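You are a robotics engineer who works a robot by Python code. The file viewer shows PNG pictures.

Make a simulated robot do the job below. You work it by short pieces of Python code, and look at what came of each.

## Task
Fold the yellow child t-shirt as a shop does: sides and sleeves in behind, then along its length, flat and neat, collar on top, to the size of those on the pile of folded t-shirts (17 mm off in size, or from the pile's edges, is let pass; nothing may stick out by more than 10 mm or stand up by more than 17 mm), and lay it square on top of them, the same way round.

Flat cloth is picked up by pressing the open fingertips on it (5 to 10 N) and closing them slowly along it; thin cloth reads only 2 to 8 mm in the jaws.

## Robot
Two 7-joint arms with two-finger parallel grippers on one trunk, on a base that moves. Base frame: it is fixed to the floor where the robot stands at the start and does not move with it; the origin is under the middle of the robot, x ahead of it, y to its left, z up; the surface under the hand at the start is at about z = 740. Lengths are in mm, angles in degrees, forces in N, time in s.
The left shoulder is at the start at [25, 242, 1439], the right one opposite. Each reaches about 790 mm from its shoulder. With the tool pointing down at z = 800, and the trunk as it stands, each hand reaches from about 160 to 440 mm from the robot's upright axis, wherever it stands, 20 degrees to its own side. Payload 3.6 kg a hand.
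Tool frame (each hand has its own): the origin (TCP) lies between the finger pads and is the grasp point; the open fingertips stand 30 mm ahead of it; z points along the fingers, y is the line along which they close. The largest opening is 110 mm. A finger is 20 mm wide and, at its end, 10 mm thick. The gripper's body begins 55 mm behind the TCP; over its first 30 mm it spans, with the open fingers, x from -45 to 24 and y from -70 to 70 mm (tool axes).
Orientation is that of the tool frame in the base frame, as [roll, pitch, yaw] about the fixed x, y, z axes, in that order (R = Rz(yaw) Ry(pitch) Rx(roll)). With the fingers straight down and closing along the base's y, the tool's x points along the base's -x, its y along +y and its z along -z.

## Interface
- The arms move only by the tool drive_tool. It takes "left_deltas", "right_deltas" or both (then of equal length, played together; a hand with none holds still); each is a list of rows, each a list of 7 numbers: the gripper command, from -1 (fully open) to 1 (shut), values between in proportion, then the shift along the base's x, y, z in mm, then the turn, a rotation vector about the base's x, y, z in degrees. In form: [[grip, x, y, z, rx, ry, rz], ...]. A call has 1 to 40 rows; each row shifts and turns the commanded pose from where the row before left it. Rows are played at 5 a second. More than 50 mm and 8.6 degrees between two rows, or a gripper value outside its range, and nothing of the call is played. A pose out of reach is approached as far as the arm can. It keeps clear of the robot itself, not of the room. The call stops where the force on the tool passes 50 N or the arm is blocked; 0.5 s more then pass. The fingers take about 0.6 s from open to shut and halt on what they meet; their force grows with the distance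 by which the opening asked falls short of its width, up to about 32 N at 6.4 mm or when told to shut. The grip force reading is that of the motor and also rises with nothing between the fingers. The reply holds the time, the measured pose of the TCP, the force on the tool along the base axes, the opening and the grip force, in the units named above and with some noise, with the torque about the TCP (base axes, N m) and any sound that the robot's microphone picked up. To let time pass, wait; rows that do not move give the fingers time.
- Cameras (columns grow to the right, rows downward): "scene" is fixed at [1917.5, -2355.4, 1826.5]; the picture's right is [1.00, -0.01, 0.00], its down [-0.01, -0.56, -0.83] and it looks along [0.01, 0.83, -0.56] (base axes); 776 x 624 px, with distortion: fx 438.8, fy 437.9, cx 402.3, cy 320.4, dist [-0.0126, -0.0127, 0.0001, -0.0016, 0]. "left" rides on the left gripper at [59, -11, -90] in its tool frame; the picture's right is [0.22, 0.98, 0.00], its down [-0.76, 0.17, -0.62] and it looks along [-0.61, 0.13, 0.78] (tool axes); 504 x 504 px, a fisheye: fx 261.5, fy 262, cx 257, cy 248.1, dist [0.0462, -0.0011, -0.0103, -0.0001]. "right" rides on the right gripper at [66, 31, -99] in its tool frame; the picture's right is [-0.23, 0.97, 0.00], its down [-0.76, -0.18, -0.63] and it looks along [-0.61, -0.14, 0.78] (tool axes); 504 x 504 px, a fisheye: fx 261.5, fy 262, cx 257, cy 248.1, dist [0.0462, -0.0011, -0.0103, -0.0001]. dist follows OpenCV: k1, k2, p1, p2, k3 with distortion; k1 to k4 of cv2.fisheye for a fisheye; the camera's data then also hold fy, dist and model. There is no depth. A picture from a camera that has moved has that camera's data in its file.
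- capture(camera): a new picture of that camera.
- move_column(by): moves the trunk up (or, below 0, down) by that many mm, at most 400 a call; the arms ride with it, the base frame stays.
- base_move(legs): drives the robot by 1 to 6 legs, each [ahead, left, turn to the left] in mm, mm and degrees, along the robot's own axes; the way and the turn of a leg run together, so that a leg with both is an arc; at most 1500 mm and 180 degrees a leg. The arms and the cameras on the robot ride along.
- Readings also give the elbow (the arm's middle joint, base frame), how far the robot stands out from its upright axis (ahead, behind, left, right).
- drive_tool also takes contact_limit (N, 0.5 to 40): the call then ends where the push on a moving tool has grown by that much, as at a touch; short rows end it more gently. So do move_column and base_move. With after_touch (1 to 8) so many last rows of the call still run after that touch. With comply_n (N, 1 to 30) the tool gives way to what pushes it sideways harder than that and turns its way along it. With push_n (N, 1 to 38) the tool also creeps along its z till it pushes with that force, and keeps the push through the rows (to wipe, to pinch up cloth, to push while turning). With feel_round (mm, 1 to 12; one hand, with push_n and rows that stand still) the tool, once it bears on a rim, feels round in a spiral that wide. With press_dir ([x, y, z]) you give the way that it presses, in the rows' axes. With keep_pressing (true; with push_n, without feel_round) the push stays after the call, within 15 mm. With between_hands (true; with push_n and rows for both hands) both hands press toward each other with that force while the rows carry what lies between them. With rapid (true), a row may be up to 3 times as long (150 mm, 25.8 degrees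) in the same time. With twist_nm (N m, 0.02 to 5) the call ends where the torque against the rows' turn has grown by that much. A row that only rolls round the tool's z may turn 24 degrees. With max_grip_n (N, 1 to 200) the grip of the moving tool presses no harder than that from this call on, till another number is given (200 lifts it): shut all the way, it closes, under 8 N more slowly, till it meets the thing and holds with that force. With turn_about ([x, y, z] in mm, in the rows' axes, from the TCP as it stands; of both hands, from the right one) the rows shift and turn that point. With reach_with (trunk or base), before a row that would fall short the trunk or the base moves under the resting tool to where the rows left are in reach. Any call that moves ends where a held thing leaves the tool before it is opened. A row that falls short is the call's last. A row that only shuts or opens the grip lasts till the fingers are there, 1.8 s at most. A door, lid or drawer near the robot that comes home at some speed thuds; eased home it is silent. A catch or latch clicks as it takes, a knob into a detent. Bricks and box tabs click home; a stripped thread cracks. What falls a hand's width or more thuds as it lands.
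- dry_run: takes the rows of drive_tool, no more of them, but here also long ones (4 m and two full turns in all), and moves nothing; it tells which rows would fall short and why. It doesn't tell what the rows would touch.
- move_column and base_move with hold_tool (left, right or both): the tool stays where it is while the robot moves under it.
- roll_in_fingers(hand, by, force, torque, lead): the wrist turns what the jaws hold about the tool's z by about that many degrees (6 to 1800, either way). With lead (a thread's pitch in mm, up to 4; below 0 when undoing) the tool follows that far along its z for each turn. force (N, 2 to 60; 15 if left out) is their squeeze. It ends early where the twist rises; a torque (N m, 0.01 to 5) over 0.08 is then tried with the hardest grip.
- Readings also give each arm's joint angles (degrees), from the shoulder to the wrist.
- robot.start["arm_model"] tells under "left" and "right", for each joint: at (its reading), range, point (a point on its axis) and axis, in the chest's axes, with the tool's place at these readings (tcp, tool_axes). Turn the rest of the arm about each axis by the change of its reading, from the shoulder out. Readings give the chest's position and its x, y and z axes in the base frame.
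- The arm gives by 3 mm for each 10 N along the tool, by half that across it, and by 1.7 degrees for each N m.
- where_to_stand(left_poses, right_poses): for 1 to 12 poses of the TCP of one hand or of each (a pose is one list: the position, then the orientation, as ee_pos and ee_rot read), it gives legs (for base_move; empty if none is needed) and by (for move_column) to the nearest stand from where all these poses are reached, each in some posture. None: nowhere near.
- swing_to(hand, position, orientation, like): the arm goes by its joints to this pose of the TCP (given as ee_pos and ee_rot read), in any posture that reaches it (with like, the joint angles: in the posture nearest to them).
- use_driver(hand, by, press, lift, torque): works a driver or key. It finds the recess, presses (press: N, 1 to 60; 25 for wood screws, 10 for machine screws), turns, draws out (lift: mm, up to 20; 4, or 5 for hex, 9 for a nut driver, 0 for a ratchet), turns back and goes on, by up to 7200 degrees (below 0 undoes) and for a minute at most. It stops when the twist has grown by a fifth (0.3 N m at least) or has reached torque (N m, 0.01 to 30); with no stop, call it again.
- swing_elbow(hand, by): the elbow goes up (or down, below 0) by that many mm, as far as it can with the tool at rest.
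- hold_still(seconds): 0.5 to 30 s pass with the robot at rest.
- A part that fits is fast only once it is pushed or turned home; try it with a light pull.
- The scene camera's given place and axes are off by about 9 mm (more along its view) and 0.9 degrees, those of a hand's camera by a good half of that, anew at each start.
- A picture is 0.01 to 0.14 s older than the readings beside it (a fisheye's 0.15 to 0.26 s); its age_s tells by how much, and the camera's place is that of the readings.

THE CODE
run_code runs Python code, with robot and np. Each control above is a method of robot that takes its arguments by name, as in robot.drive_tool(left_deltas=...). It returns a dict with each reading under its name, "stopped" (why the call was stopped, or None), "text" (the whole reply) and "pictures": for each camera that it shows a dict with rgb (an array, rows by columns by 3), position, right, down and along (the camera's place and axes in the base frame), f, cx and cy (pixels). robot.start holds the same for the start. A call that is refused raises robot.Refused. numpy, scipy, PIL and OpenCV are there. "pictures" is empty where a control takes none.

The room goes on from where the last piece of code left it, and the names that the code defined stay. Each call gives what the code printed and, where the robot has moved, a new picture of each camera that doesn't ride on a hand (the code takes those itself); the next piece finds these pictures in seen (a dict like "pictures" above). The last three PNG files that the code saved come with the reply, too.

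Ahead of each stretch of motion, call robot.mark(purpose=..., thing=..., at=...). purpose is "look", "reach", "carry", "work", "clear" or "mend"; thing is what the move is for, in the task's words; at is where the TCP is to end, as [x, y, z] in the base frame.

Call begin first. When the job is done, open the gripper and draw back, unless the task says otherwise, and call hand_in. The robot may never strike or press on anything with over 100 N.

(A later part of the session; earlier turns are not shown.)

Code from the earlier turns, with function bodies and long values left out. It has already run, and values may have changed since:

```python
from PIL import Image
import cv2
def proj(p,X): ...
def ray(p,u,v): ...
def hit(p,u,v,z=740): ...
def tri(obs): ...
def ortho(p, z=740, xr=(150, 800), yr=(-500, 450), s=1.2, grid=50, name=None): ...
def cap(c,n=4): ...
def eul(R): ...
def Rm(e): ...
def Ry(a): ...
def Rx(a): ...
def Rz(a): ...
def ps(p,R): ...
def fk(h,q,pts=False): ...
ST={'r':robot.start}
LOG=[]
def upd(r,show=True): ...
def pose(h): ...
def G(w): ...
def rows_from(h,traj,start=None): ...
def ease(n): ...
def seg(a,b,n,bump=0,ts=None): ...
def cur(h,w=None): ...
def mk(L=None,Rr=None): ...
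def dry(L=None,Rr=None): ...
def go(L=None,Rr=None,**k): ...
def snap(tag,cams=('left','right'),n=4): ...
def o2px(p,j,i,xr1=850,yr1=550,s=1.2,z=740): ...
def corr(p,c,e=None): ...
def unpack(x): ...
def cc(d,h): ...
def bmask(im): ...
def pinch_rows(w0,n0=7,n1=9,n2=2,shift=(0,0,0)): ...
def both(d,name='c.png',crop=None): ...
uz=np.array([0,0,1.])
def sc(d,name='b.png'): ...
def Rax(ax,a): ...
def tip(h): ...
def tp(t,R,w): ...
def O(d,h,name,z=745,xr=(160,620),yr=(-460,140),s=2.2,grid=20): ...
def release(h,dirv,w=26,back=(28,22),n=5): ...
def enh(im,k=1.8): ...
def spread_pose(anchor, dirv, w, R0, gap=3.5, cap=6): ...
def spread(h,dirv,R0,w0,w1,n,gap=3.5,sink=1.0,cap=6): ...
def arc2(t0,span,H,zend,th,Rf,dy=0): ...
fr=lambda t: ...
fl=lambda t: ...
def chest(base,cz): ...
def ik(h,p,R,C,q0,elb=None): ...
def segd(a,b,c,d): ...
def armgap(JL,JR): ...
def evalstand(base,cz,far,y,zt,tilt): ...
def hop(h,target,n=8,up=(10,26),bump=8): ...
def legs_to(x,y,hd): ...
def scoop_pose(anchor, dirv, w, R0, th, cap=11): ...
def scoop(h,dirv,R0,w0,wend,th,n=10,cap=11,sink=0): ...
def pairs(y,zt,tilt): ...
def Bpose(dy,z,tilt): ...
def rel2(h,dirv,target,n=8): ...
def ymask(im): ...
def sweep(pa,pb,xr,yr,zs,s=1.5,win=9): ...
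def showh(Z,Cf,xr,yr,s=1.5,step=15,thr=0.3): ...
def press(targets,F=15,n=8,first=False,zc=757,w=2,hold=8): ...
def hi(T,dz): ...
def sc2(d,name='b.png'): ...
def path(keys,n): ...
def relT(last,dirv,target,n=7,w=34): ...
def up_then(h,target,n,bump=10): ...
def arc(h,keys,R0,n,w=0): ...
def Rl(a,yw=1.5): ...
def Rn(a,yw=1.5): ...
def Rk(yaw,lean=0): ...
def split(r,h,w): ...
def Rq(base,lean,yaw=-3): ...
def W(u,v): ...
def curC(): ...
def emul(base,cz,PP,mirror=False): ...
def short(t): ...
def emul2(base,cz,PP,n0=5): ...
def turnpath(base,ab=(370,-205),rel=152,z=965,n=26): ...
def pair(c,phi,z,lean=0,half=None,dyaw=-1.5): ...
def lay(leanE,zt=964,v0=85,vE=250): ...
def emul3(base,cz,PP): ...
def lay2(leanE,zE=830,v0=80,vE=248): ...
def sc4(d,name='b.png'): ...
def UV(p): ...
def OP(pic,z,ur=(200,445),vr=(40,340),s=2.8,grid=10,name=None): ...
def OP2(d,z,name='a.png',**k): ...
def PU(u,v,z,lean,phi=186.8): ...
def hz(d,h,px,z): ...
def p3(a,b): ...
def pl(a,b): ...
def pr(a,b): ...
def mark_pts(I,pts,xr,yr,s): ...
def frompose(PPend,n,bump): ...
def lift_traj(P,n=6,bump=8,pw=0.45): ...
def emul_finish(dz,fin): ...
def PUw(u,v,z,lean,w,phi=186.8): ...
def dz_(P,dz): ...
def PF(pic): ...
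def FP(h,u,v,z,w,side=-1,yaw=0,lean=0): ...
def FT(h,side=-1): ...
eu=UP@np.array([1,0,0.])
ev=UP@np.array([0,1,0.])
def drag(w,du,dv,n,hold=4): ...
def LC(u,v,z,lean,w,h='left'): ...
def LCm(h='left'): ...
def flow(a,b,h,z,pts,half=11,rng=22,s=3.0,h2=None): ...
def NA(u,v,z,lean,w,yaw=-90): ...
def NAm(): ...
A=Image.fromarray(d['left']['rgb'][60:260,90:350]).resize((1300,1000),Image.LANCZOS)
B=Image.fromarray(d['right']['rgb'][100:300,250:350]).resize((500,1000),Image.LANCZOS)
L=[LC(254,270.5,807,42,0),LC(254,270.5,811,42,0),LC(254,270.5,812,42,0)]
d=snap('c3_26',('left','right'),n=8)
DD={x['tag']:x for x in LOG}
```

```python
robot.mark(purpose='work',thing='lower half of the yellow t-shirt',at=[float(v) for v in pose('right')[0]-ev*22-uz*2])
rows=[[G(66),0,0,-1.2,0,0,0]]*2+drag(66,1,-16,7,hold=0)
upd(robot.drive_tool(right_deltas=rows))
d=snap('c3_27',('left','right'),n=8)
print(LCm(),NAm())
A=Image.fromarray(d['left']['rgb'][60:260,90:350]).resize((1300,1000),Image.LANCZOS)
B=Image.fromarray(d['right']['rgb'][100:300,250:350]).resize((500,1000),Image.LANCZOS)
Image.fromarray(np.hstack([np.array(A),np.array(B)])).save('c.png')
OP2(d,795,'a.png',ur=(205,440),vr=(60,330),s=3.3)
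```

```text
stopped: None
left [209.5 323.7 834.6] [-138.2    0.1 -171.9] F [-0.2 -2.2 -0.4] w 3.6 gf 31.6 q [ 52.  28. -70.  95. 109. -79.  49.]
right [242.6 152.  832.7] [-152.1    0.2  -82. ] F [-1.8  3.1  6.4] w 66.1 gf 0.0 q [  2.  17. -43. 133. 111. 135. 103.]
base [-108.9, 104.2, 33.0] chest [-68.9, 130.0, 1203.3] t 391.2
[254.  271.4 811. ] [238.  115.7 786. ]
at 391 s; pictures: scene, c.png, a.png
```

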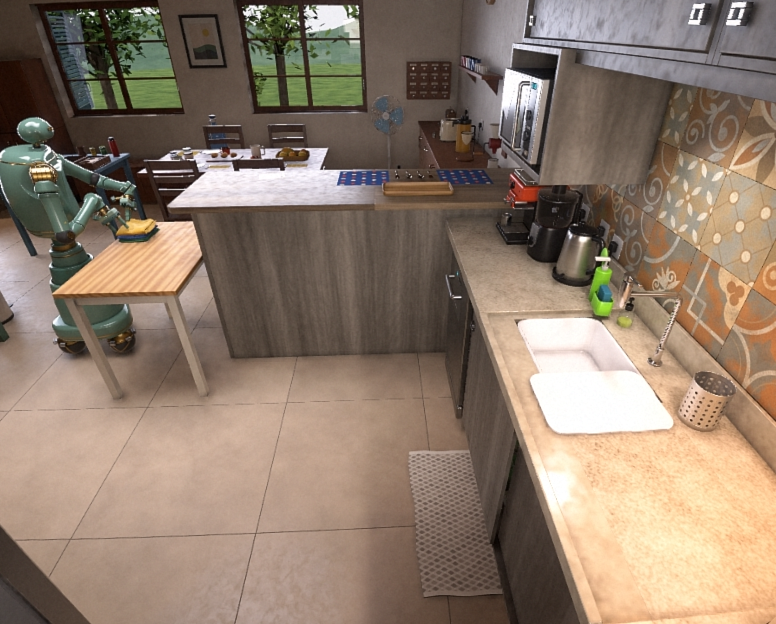

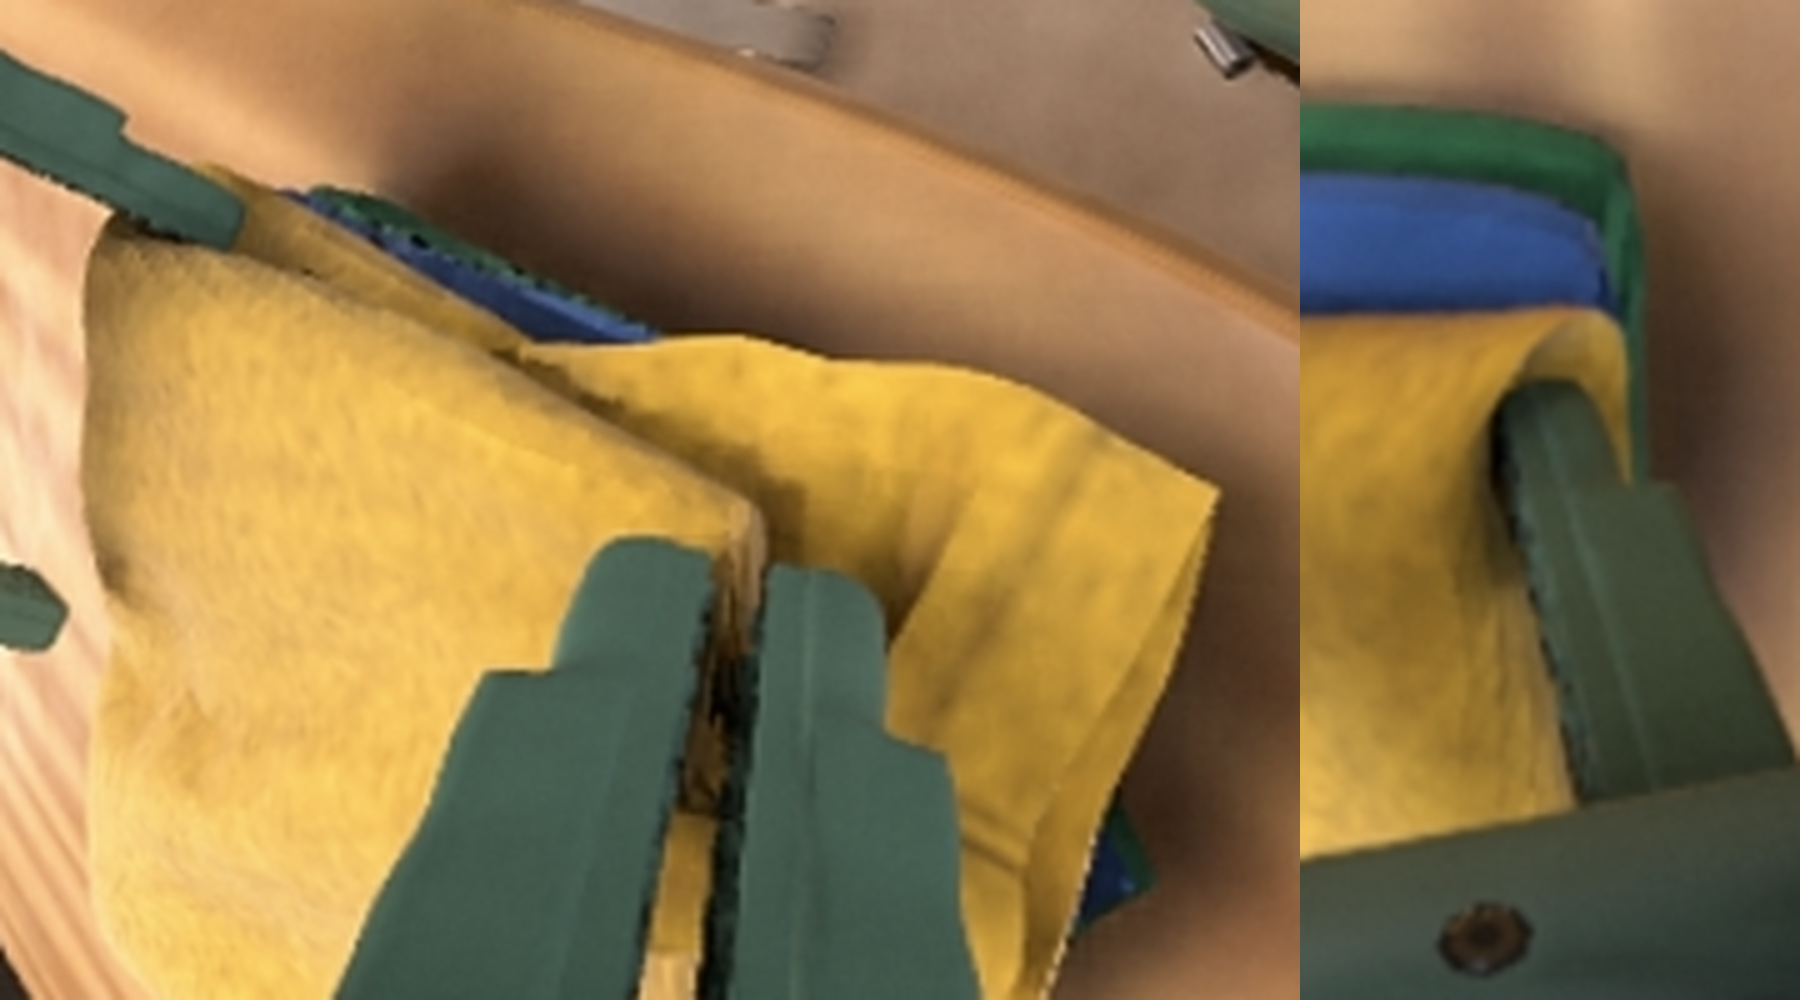

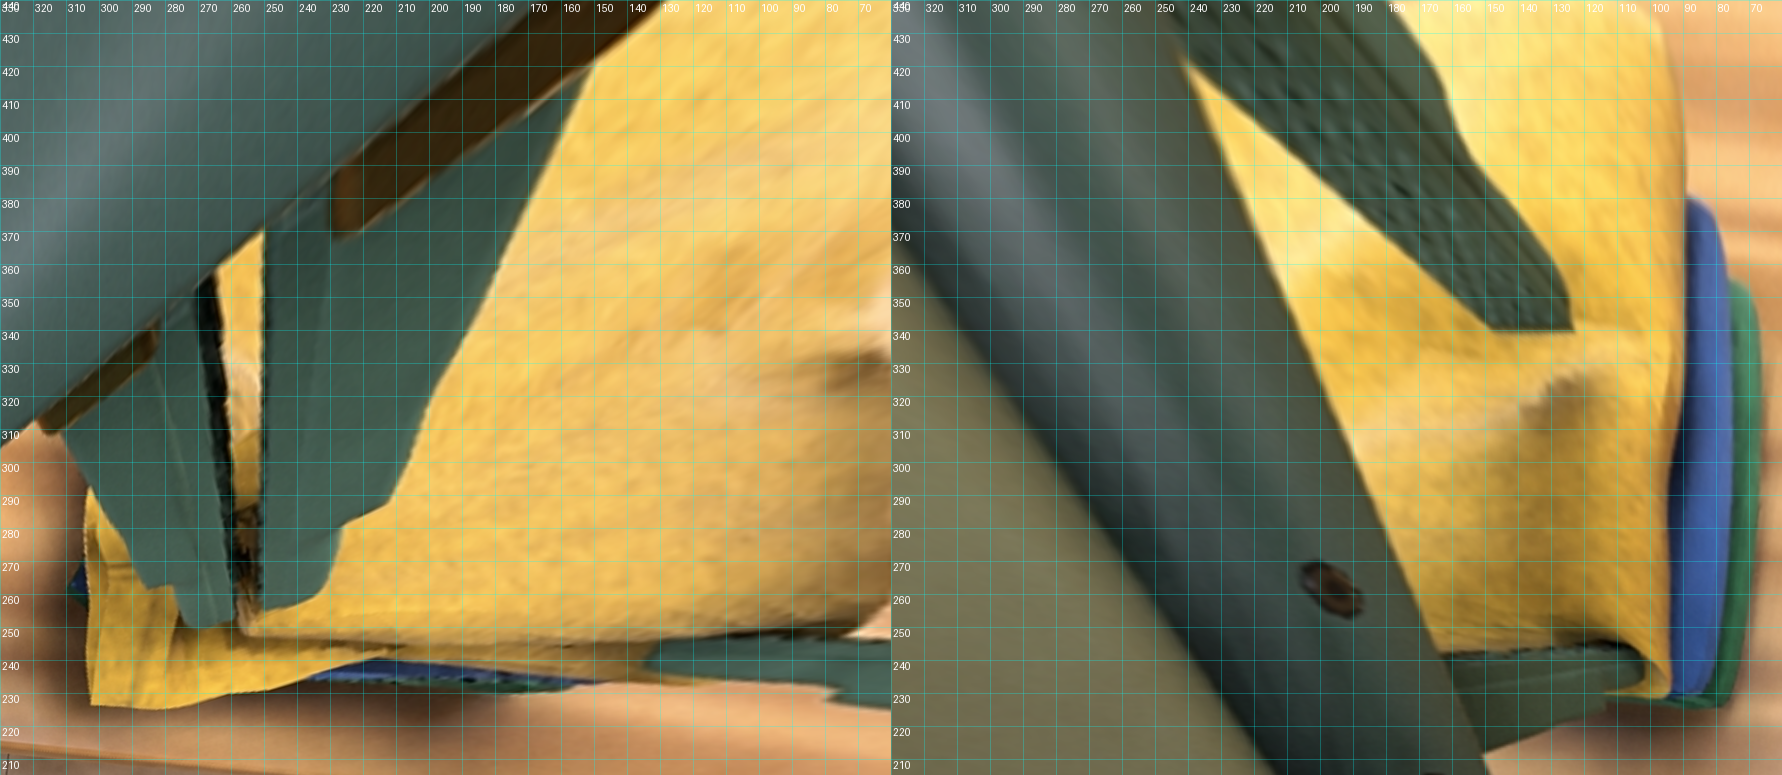

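```python
DD={x['tag']:x for x in LOG}
d=snap('c3_27b',('left','right'),n=12)
def enh(im): 
    im=im.astype(np.float32);m=cv2.GaussianBlur(im,(0,0),6);return np.clip(m+(im-m)*2.2,0,255).astype(np.uint8)
Image.fromarray(np.vstack([np.array(Image.fromarray(enh(x['left']['rgb'])[80:165,100:270]).resize((1700,850),Image.LANCZOS)) for x in (DD['c3_26'],d)])).save('c.png')
Image.fromarray(np.hstack([np.array(Image.fromarray(enh(x['right']['rgb'])[110:290,170:330]).resize((880,990),Image.LANCZOS)) for x in (DD['c3_26'],d)])).save('b.png')
```

```text
at 391 s; pictures: c.png, b.png
```

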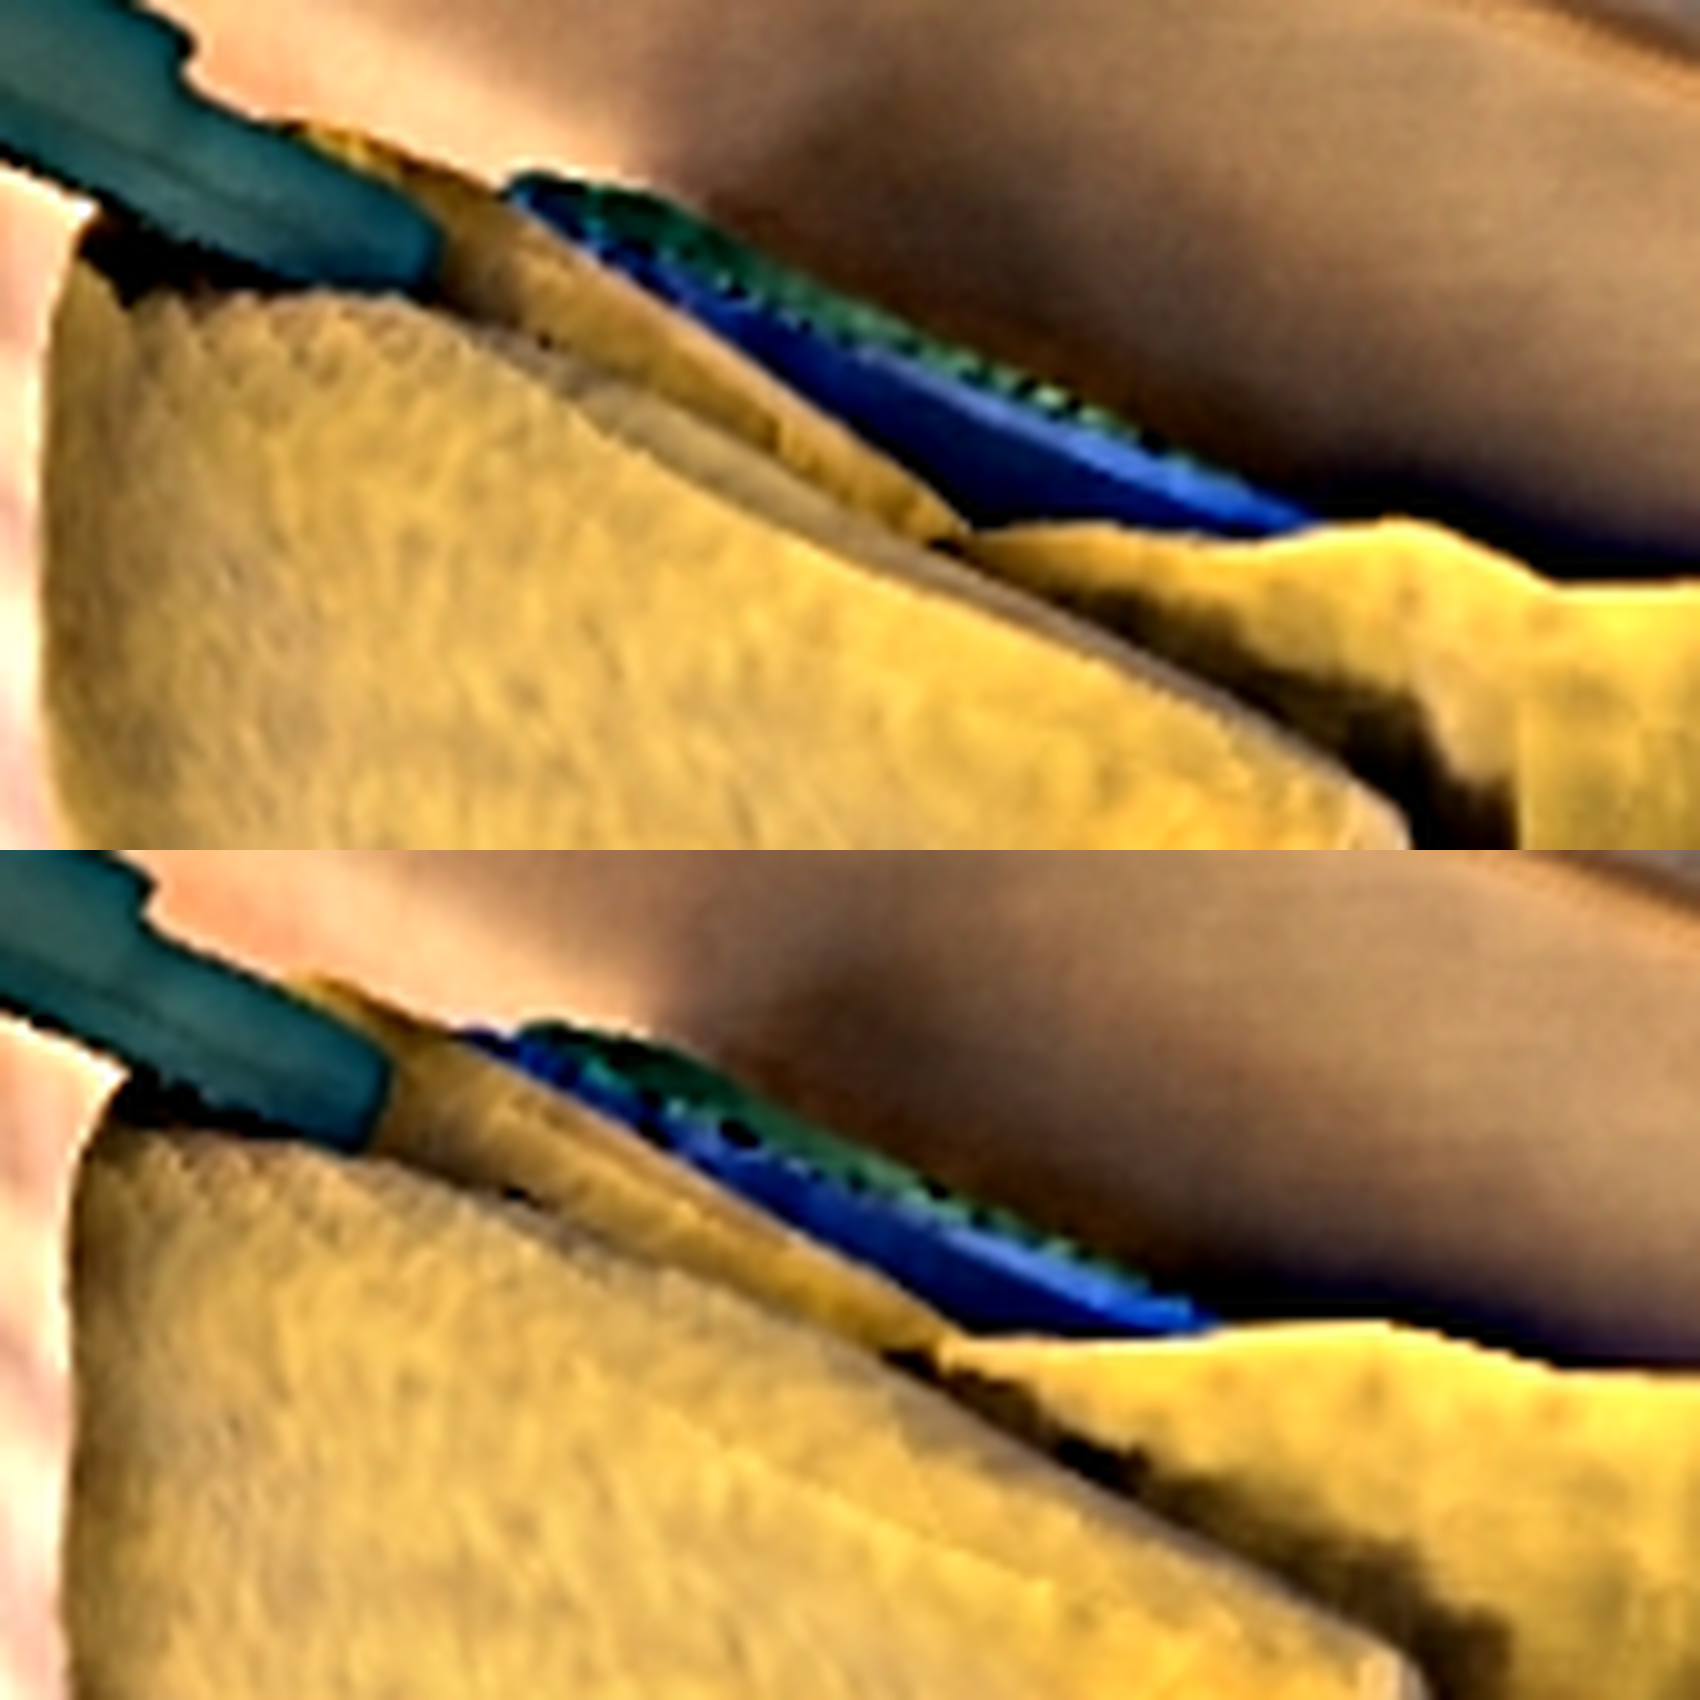

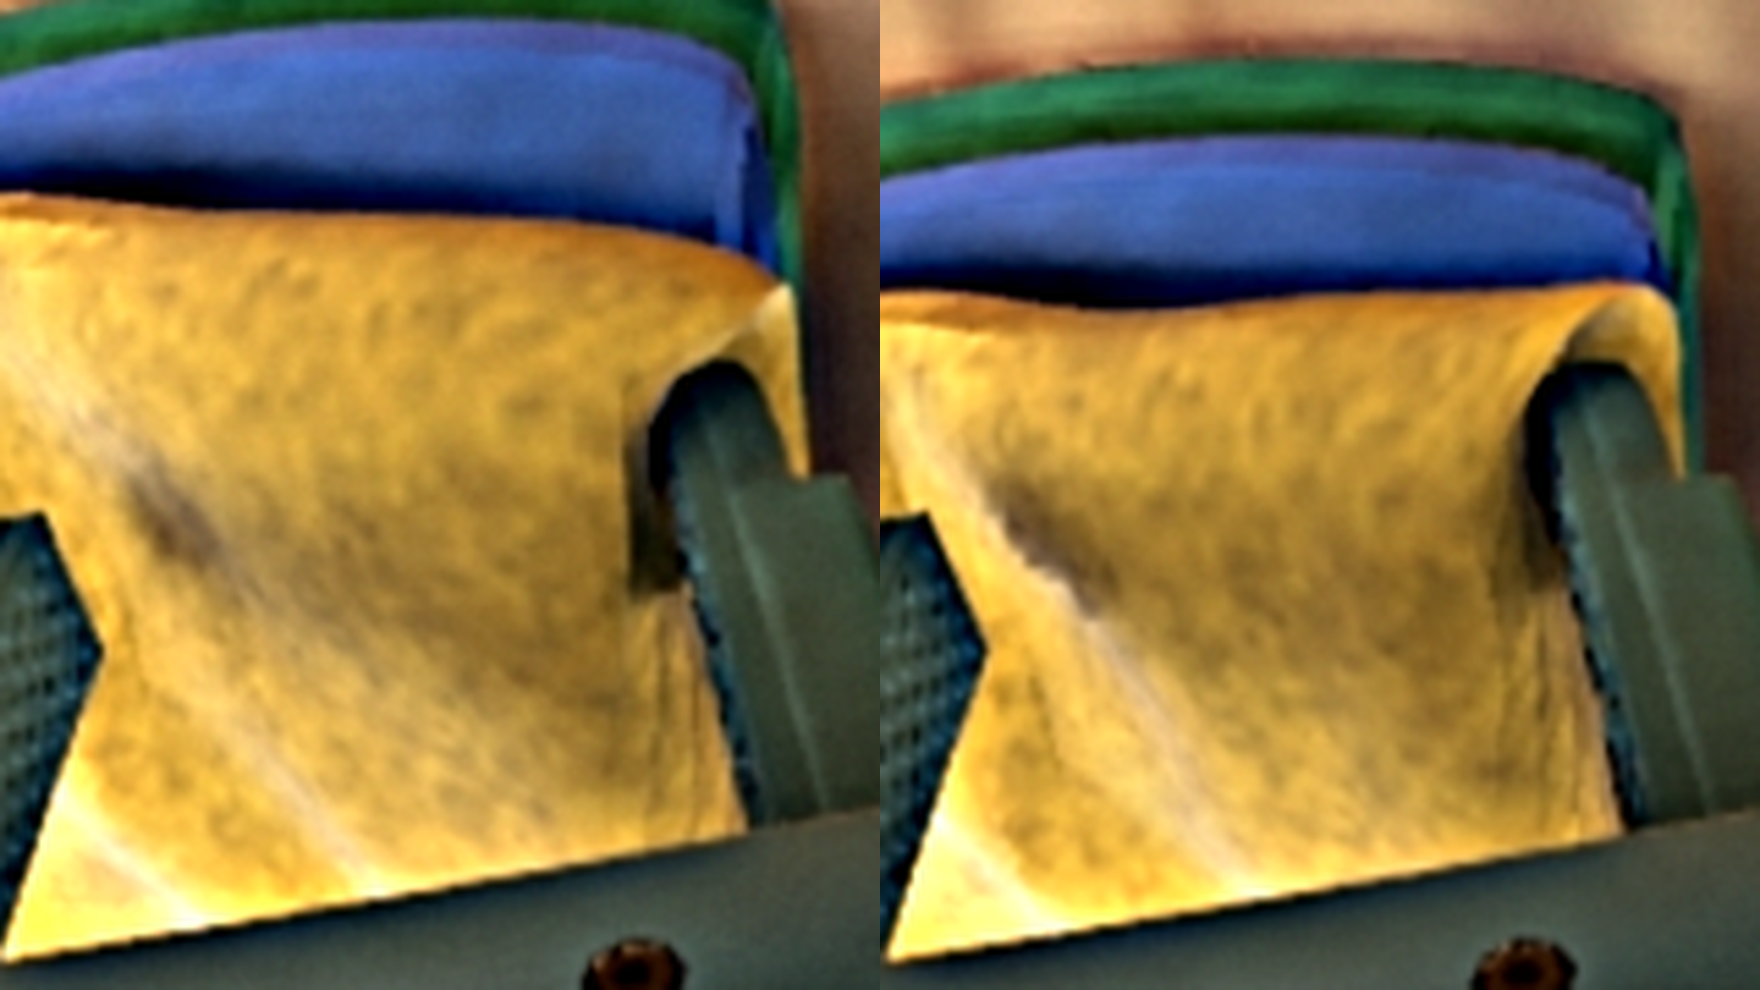

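```python
robot.mark(purpose='work',thing='lower half of the yellow t-shirt',at=[float(v) for v in pose('right')[0]-ev*15])
rl=[[1.0]+r[1:] for r in drag(0,0,5,7,hold=0)]
upd(robot.drive_tool(left_deltas=rl,right_deltas=drag(66,1.5,-15,7,hold=0)))
d=snap('c3_28',('left','right'),n=8)
print(LCm(),NAm())
A=Image.fromarray(d['left']['rgb'][60:260,90:350]).resize((1300,1000),Image.LANCZOS)
B=Image.fromarray(d['right']['rgb'][100:300,250:350]).resize((500,1000),Image.LANCZOS)
Image.fromarray(np.hstack([np.array(A),np.array(B)])).save('c.png')
OP2(d,795,'a.png',ur=(205,440),vr=(60,330),s=3.3)
```

```text
stopped: None
left [209.1 327.9 834. ] [-138.1    0.1 -171.9] F [ 0.1 -4.8 -0.5] w 3.9 gf 31.8 q [ 52.  28. -69.  94. 110. -79.  48.]
right [246.4 136.9 832.6] [-151.9    0.3  -82. ] F [-0.4  5.2  3.3] w 66.1 gf 0.1 q [  0.  20. -41. 135. 114. 133. 104.]
base [-108.9, 104.2, 33.0] chest [-68.4, 129.8, 1203.3] t 392.9
[254.2 275.7 810.4] [239.7 100.3 785.9]
at 393 s; pictures: scene, c.png, a.png
```

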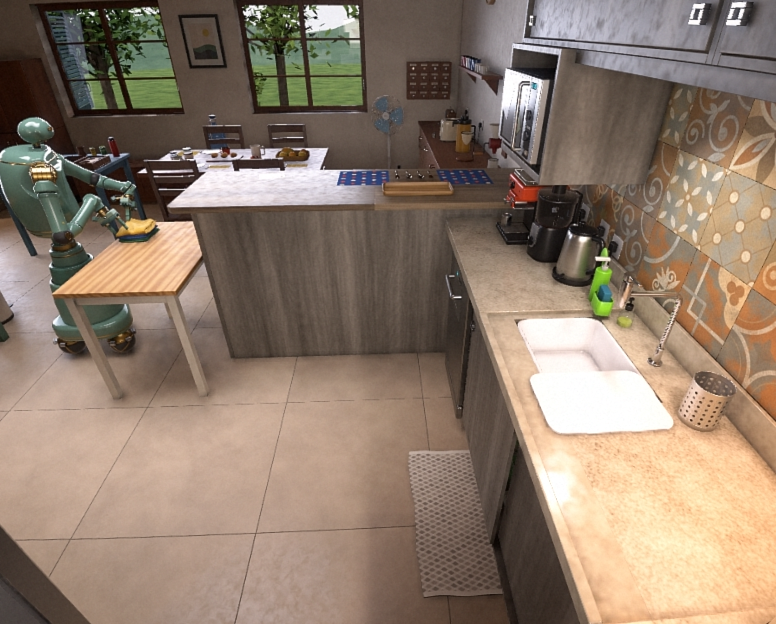

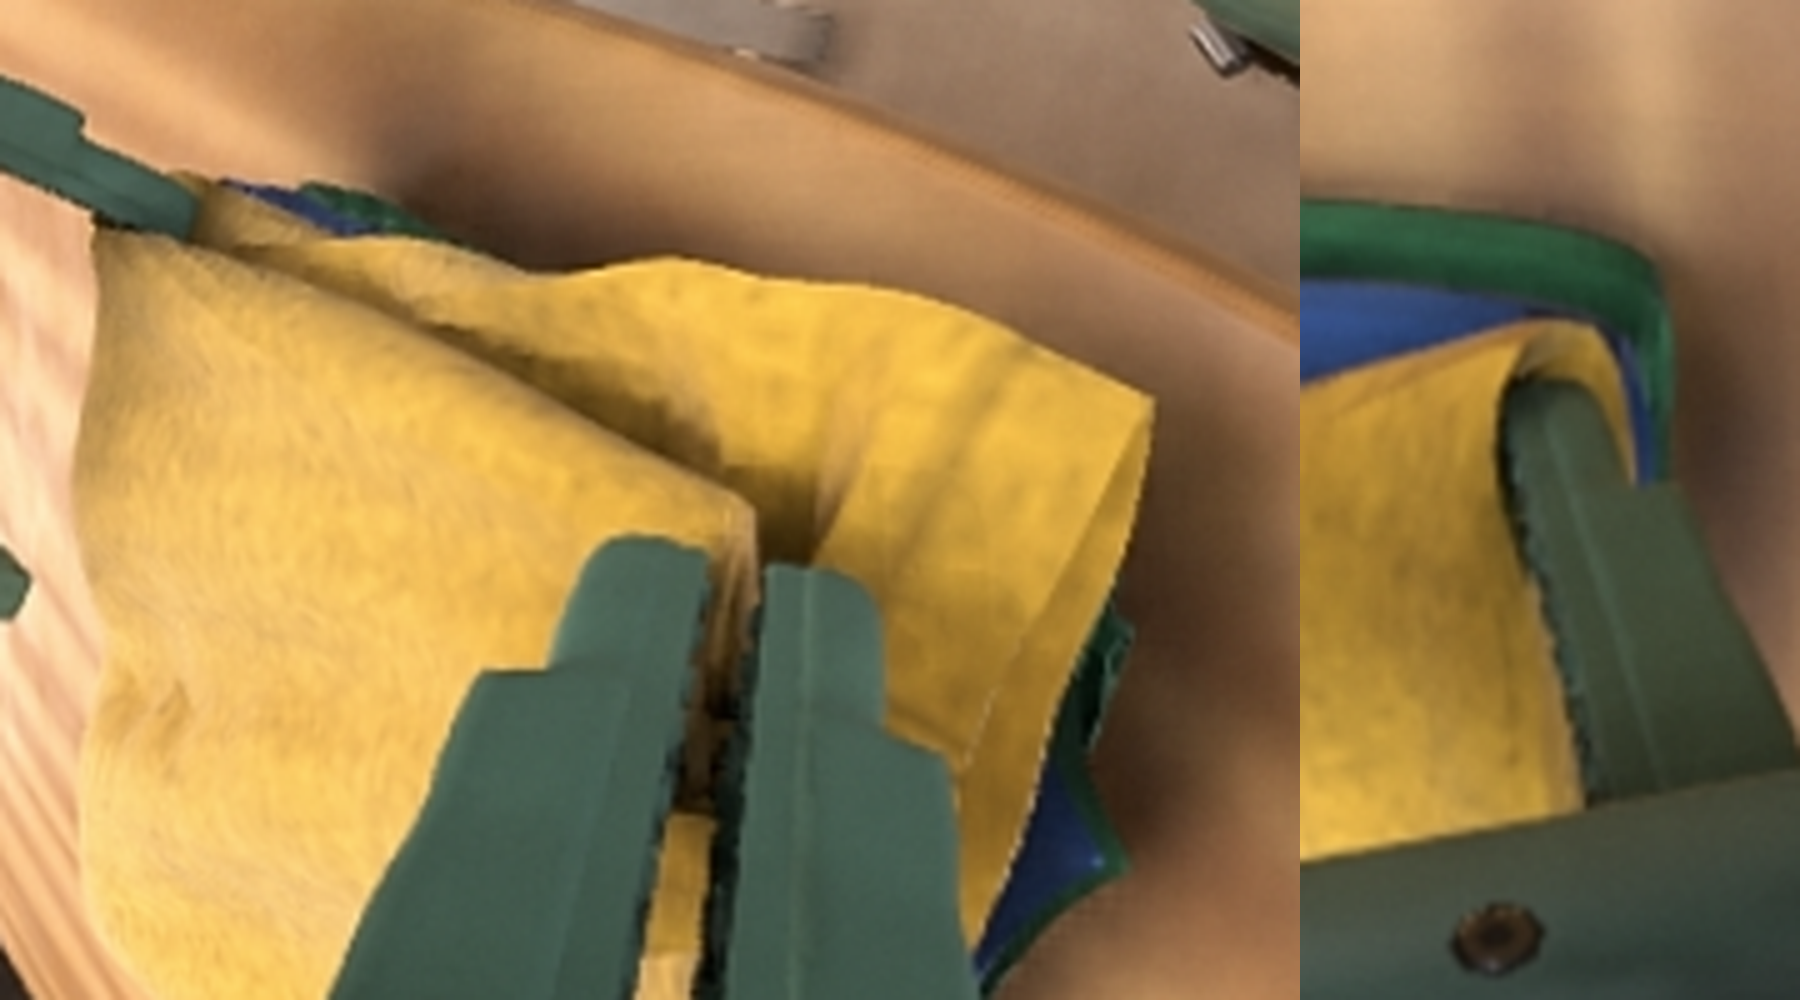

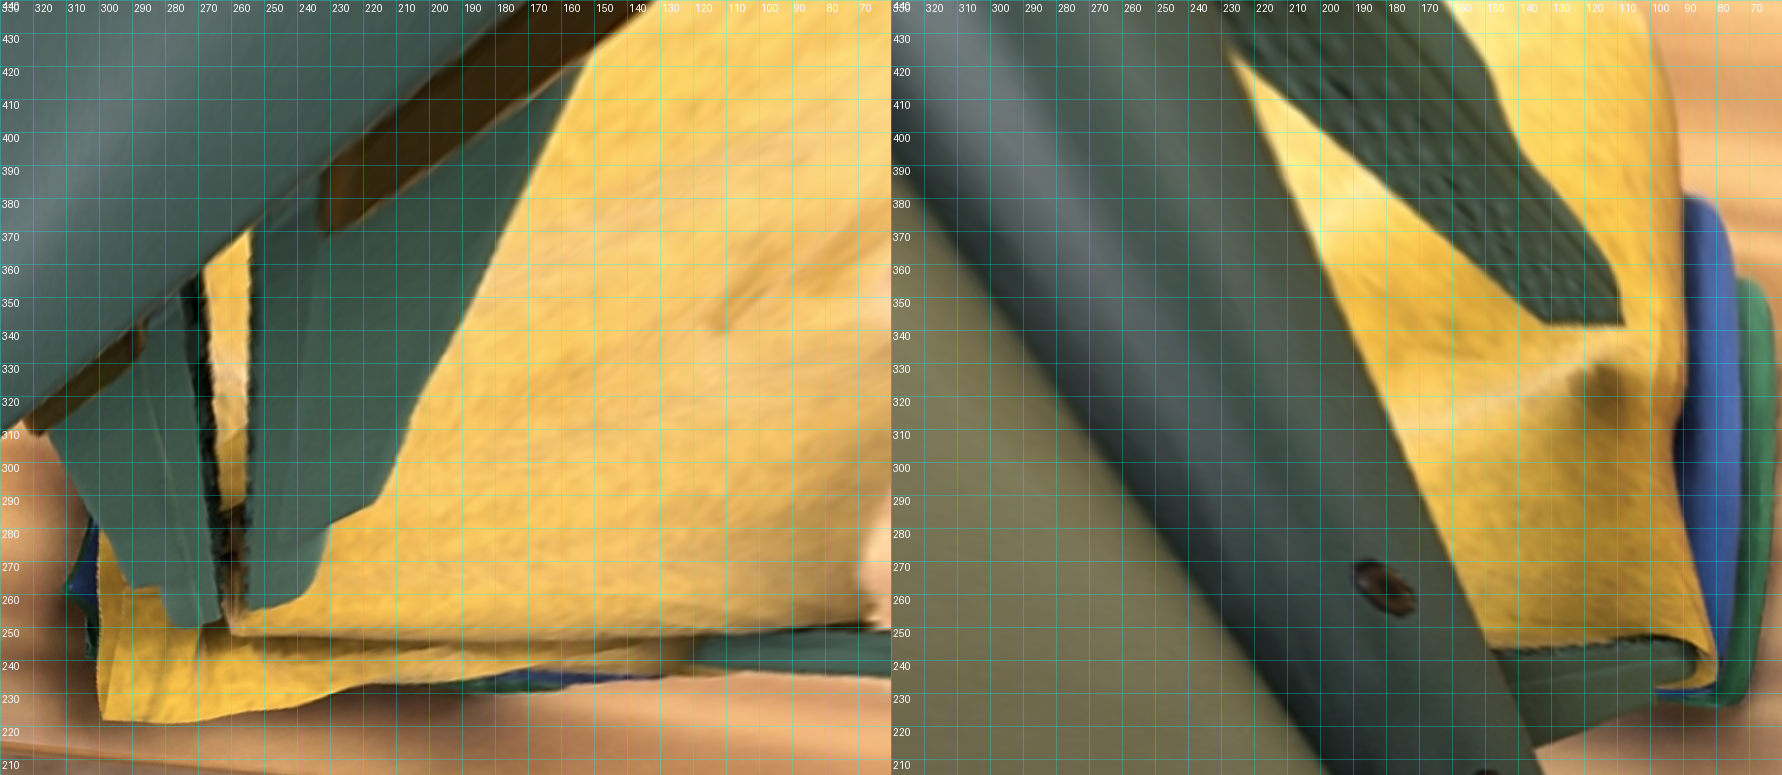

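```python
robot.mark(purpose='mend',thing='fold of the yellow t-shirt',at=[float(v) for v in NA(240,120,786,28,66)[0]])
L=[LC(254,271,811,42,0),LC(254,265,811.5,42,0),LC(254,262,812,42,0)]
go(L)
d1=snap('c3_29',('left','right'),n=4)
Rr=[NA(238.5,100.5,790,28,66),NA(236,103,795,28,66),NA(236,111,796,28,66),NA(237,119,795.5,28,66),NA(240,120,792,28,66),NA(240,120,788,28,66)]
go(None,Rr)
upd(robot.drive_tool(right_deltas=[[G(66),0,0,-1.6,0,0,0]]*2+[[G(66),0,0,0,0,0,0]]))
d=snap('c3_30',('left','right'),n=8)
print(LCm(),NAm())
A=Image.fromarray(d['left']['rgb'][60:260,90:350]).resize((1300,1000),Image.LANCZOS)
B=Image.fromarray(d['right']['rgb'][100:300,250:350]).resize((500,1000),Image.LANCZOS)
Image.fromarray(np.hstack([np.array(A),np.array(B)])).save('c.png')
OP2(d1,795,'a1.png',ur=(205,340),vr=(60,330),s=3.3);OP2(d,795,'a2.png',ur=(205,340),vr=(60,330),s=3.3)
Image.fromarray(np.vstack([np.array(Image.open(n)) for n in('a1.png','a2.png')])).save('a.png')
```

```text
stopped: None
left [210.4 317.6 834.7] [-138.     0.1 -171.4] F [-0.4 -1.9 -0.6] w 3.6 gf 31.9 q [ 52.  27. -70.  95. 108. -78.  50.]
right [246.5 136.4 832.5] [-151.9    0.1  -82. ] F [0.  3.  4.2] w 66.1 gf 0.1 q [  0.  20. -41. 135. 114. 133. 104.]
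base [-108.9, 104.2, 33.0] chest [-68.6, 129.9, 1203.3] t 394.0
stopped: None
left [210.4 317.4 834.7] [-138.     0.1 -171.5] F [-0.4 -1.3 -0.6] w 3.6 gf 32.1 q [ 52.  27. -70.  95. 108. -78.  50.]
right [244.3 156.1 833.6] [-151.9   -0.1  -81.4] F [0.3 0.5 3. ] w 66.4 gf 0.1 q [  3.  17. -43. 132. 111. 136. 102.]
base [-108.9, 104.2, 33.0] chest [-68.4, 129.7, 1203.4] t 395.7
stopped: None
left [210.1 317.3 834.7] [-138.     0.1 -171.5] F [-0.5 -1.3 -0.4] w 3.6 gf 32.2 q [ 52.  27. -70.  95. 108. -78.  50.]
right [243.9 156.1 832.7] [-152.1    0.   -81.4] F [-0.1 -1.  10.8] w 65.8 gf 0.0 q [  3.  17. -43. 132. 111. 135. 102.]
base [-108.9, 104.2, 33.0] chest [-68.8, 129.6, 1203.5] t 396.3
[253.8 264.9 811.2] [240.  119.1 786.1]
at 396 s; pictures: scene, a1.png, a2.png, a.png
```

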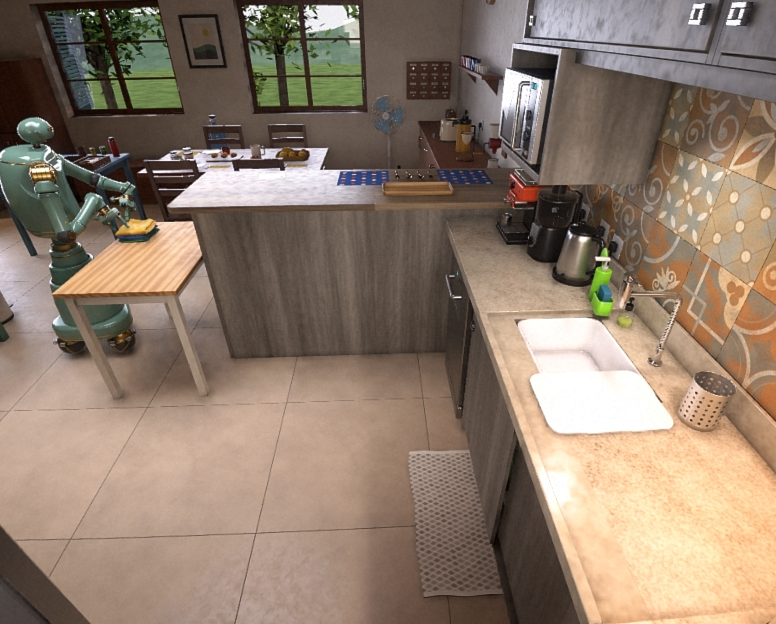

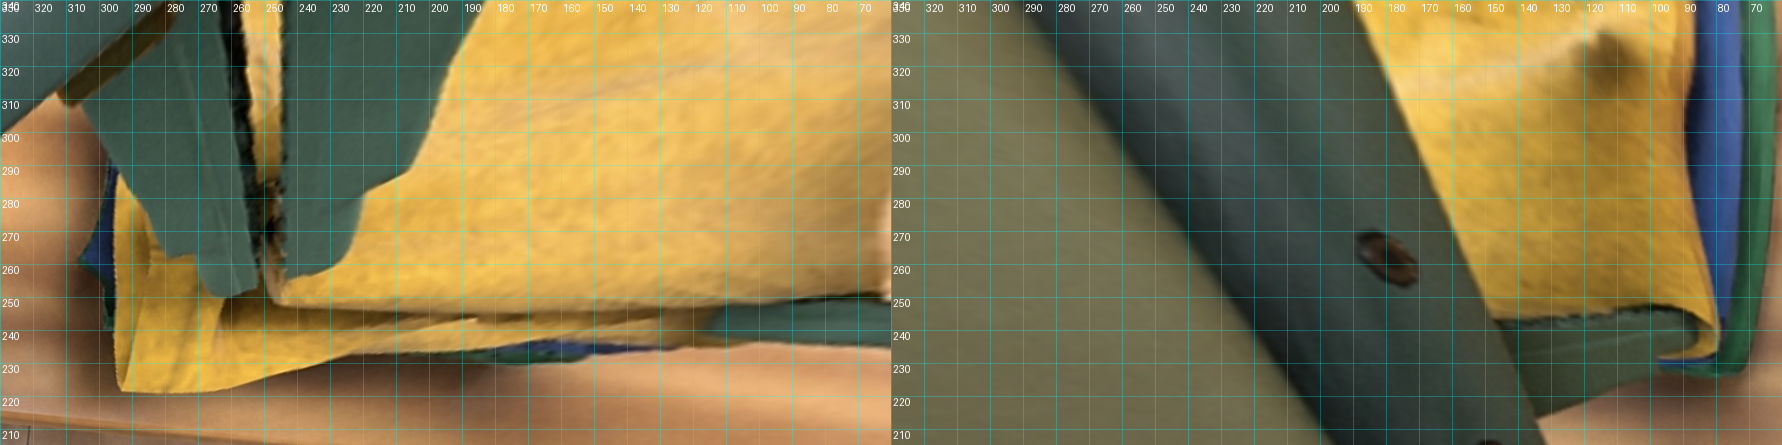

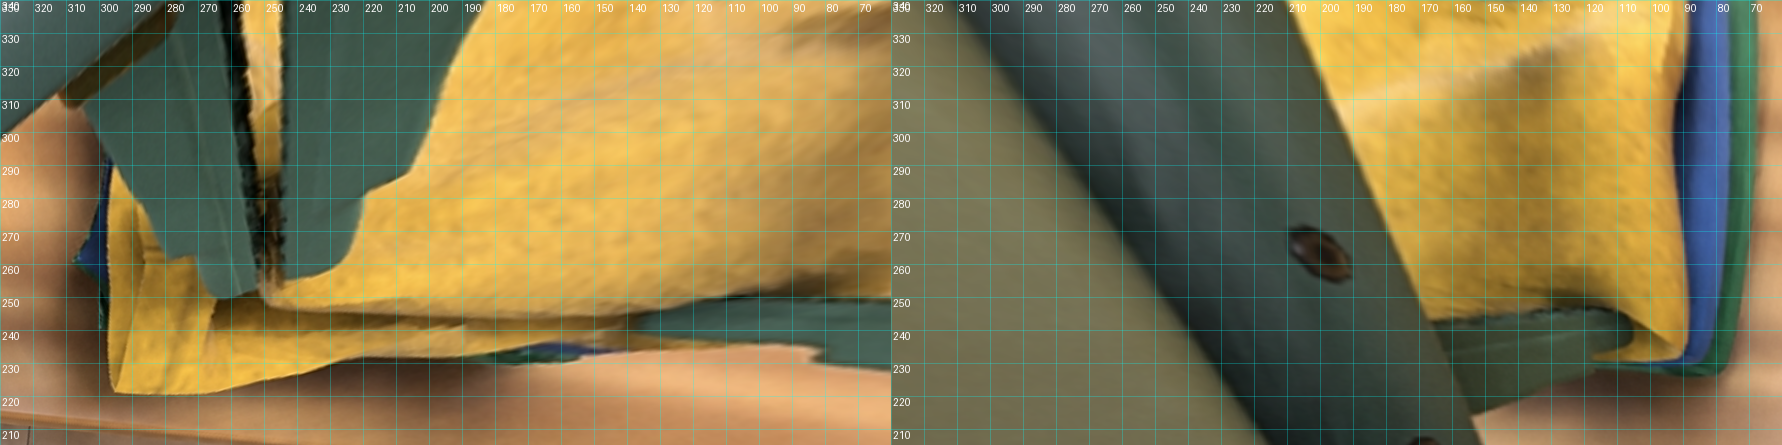

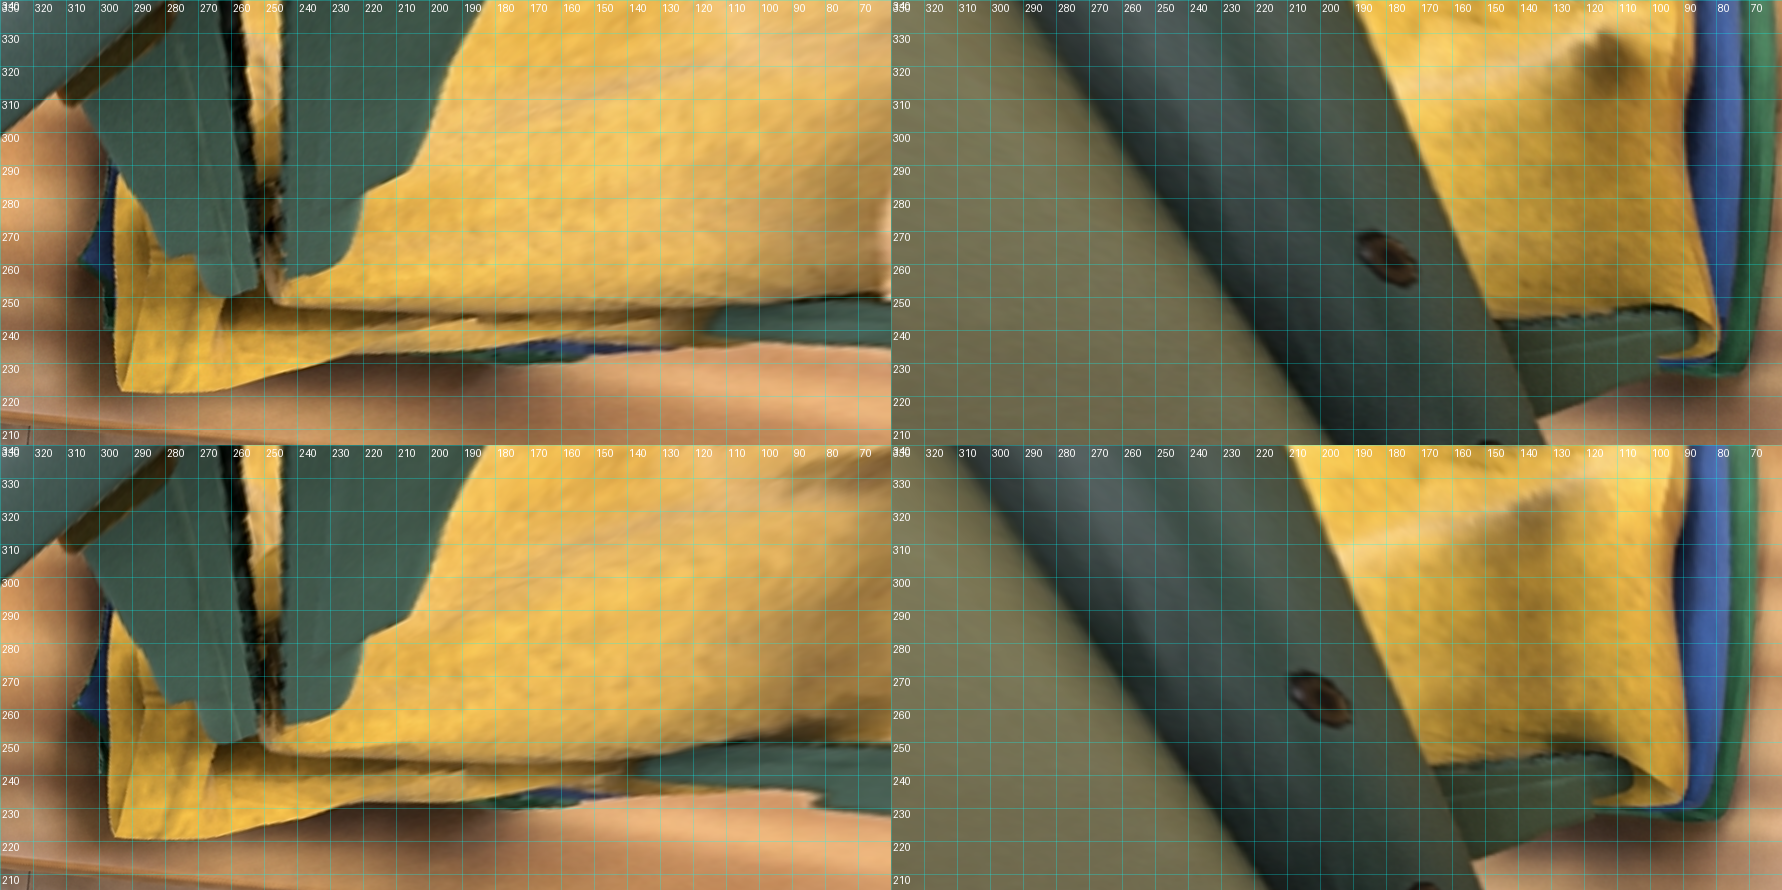

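```python
robot.mark(purpose='mend',thing='fold of the yellow t-shirt',at=[float(v) for v in pose('right')[0]-ev*14])
rl=[[1.0]+r[1:] for r in drag(0,0,12,8,hold=0)]
upd(robot.drive_tool(left_deltas=rl,right_deltas=drag(66,1.5,-17,8,hold=0)))
d=snap('c3_31',('left','right','scene'),n=8)
print(LCm(),NAm())
A=Image.fromarray(d['left']['rgb'][60:260,90:350]).resize((1300,1000),Image.LANCZOS)
B=Image.fromarray(d['right']['rgb'][100:300,250:350]).resize((500,1000),Image.LANCZOS)
Image.fromarray(np.hstack([np.array(A),np.array(B)])).save('c5.png')
OP2(d,795,'a5.png',ur=(205,440),vr=(60,330),s=3.3);sc4(d,'b5.png')
```

```text
stopped: None
left [208.8 328.8 834.5] [-138.     0.2 -171.5] F [-0.3 -2.4 -0.5] w 3.6 gf 32.3 q [ 52.  29. -69.  95. 110. -78.  48.]
right [247.2 140.4 832.4] [-152.1    0.4  -81.5] F [-1.   4.4  6.6] w 66.1 gf 0.1 q [  1.  19. -41. 134. 114. 133. 104.]
base [-108.9, 104.2, 33.0] chest [-68.6, 130.0, 1203.4] t 398.4
[254.2 276.5 811. ] [240.9 103.5 785.7]
at 400 s; pictures: scene, c5.png, a5.png, b5.png
```

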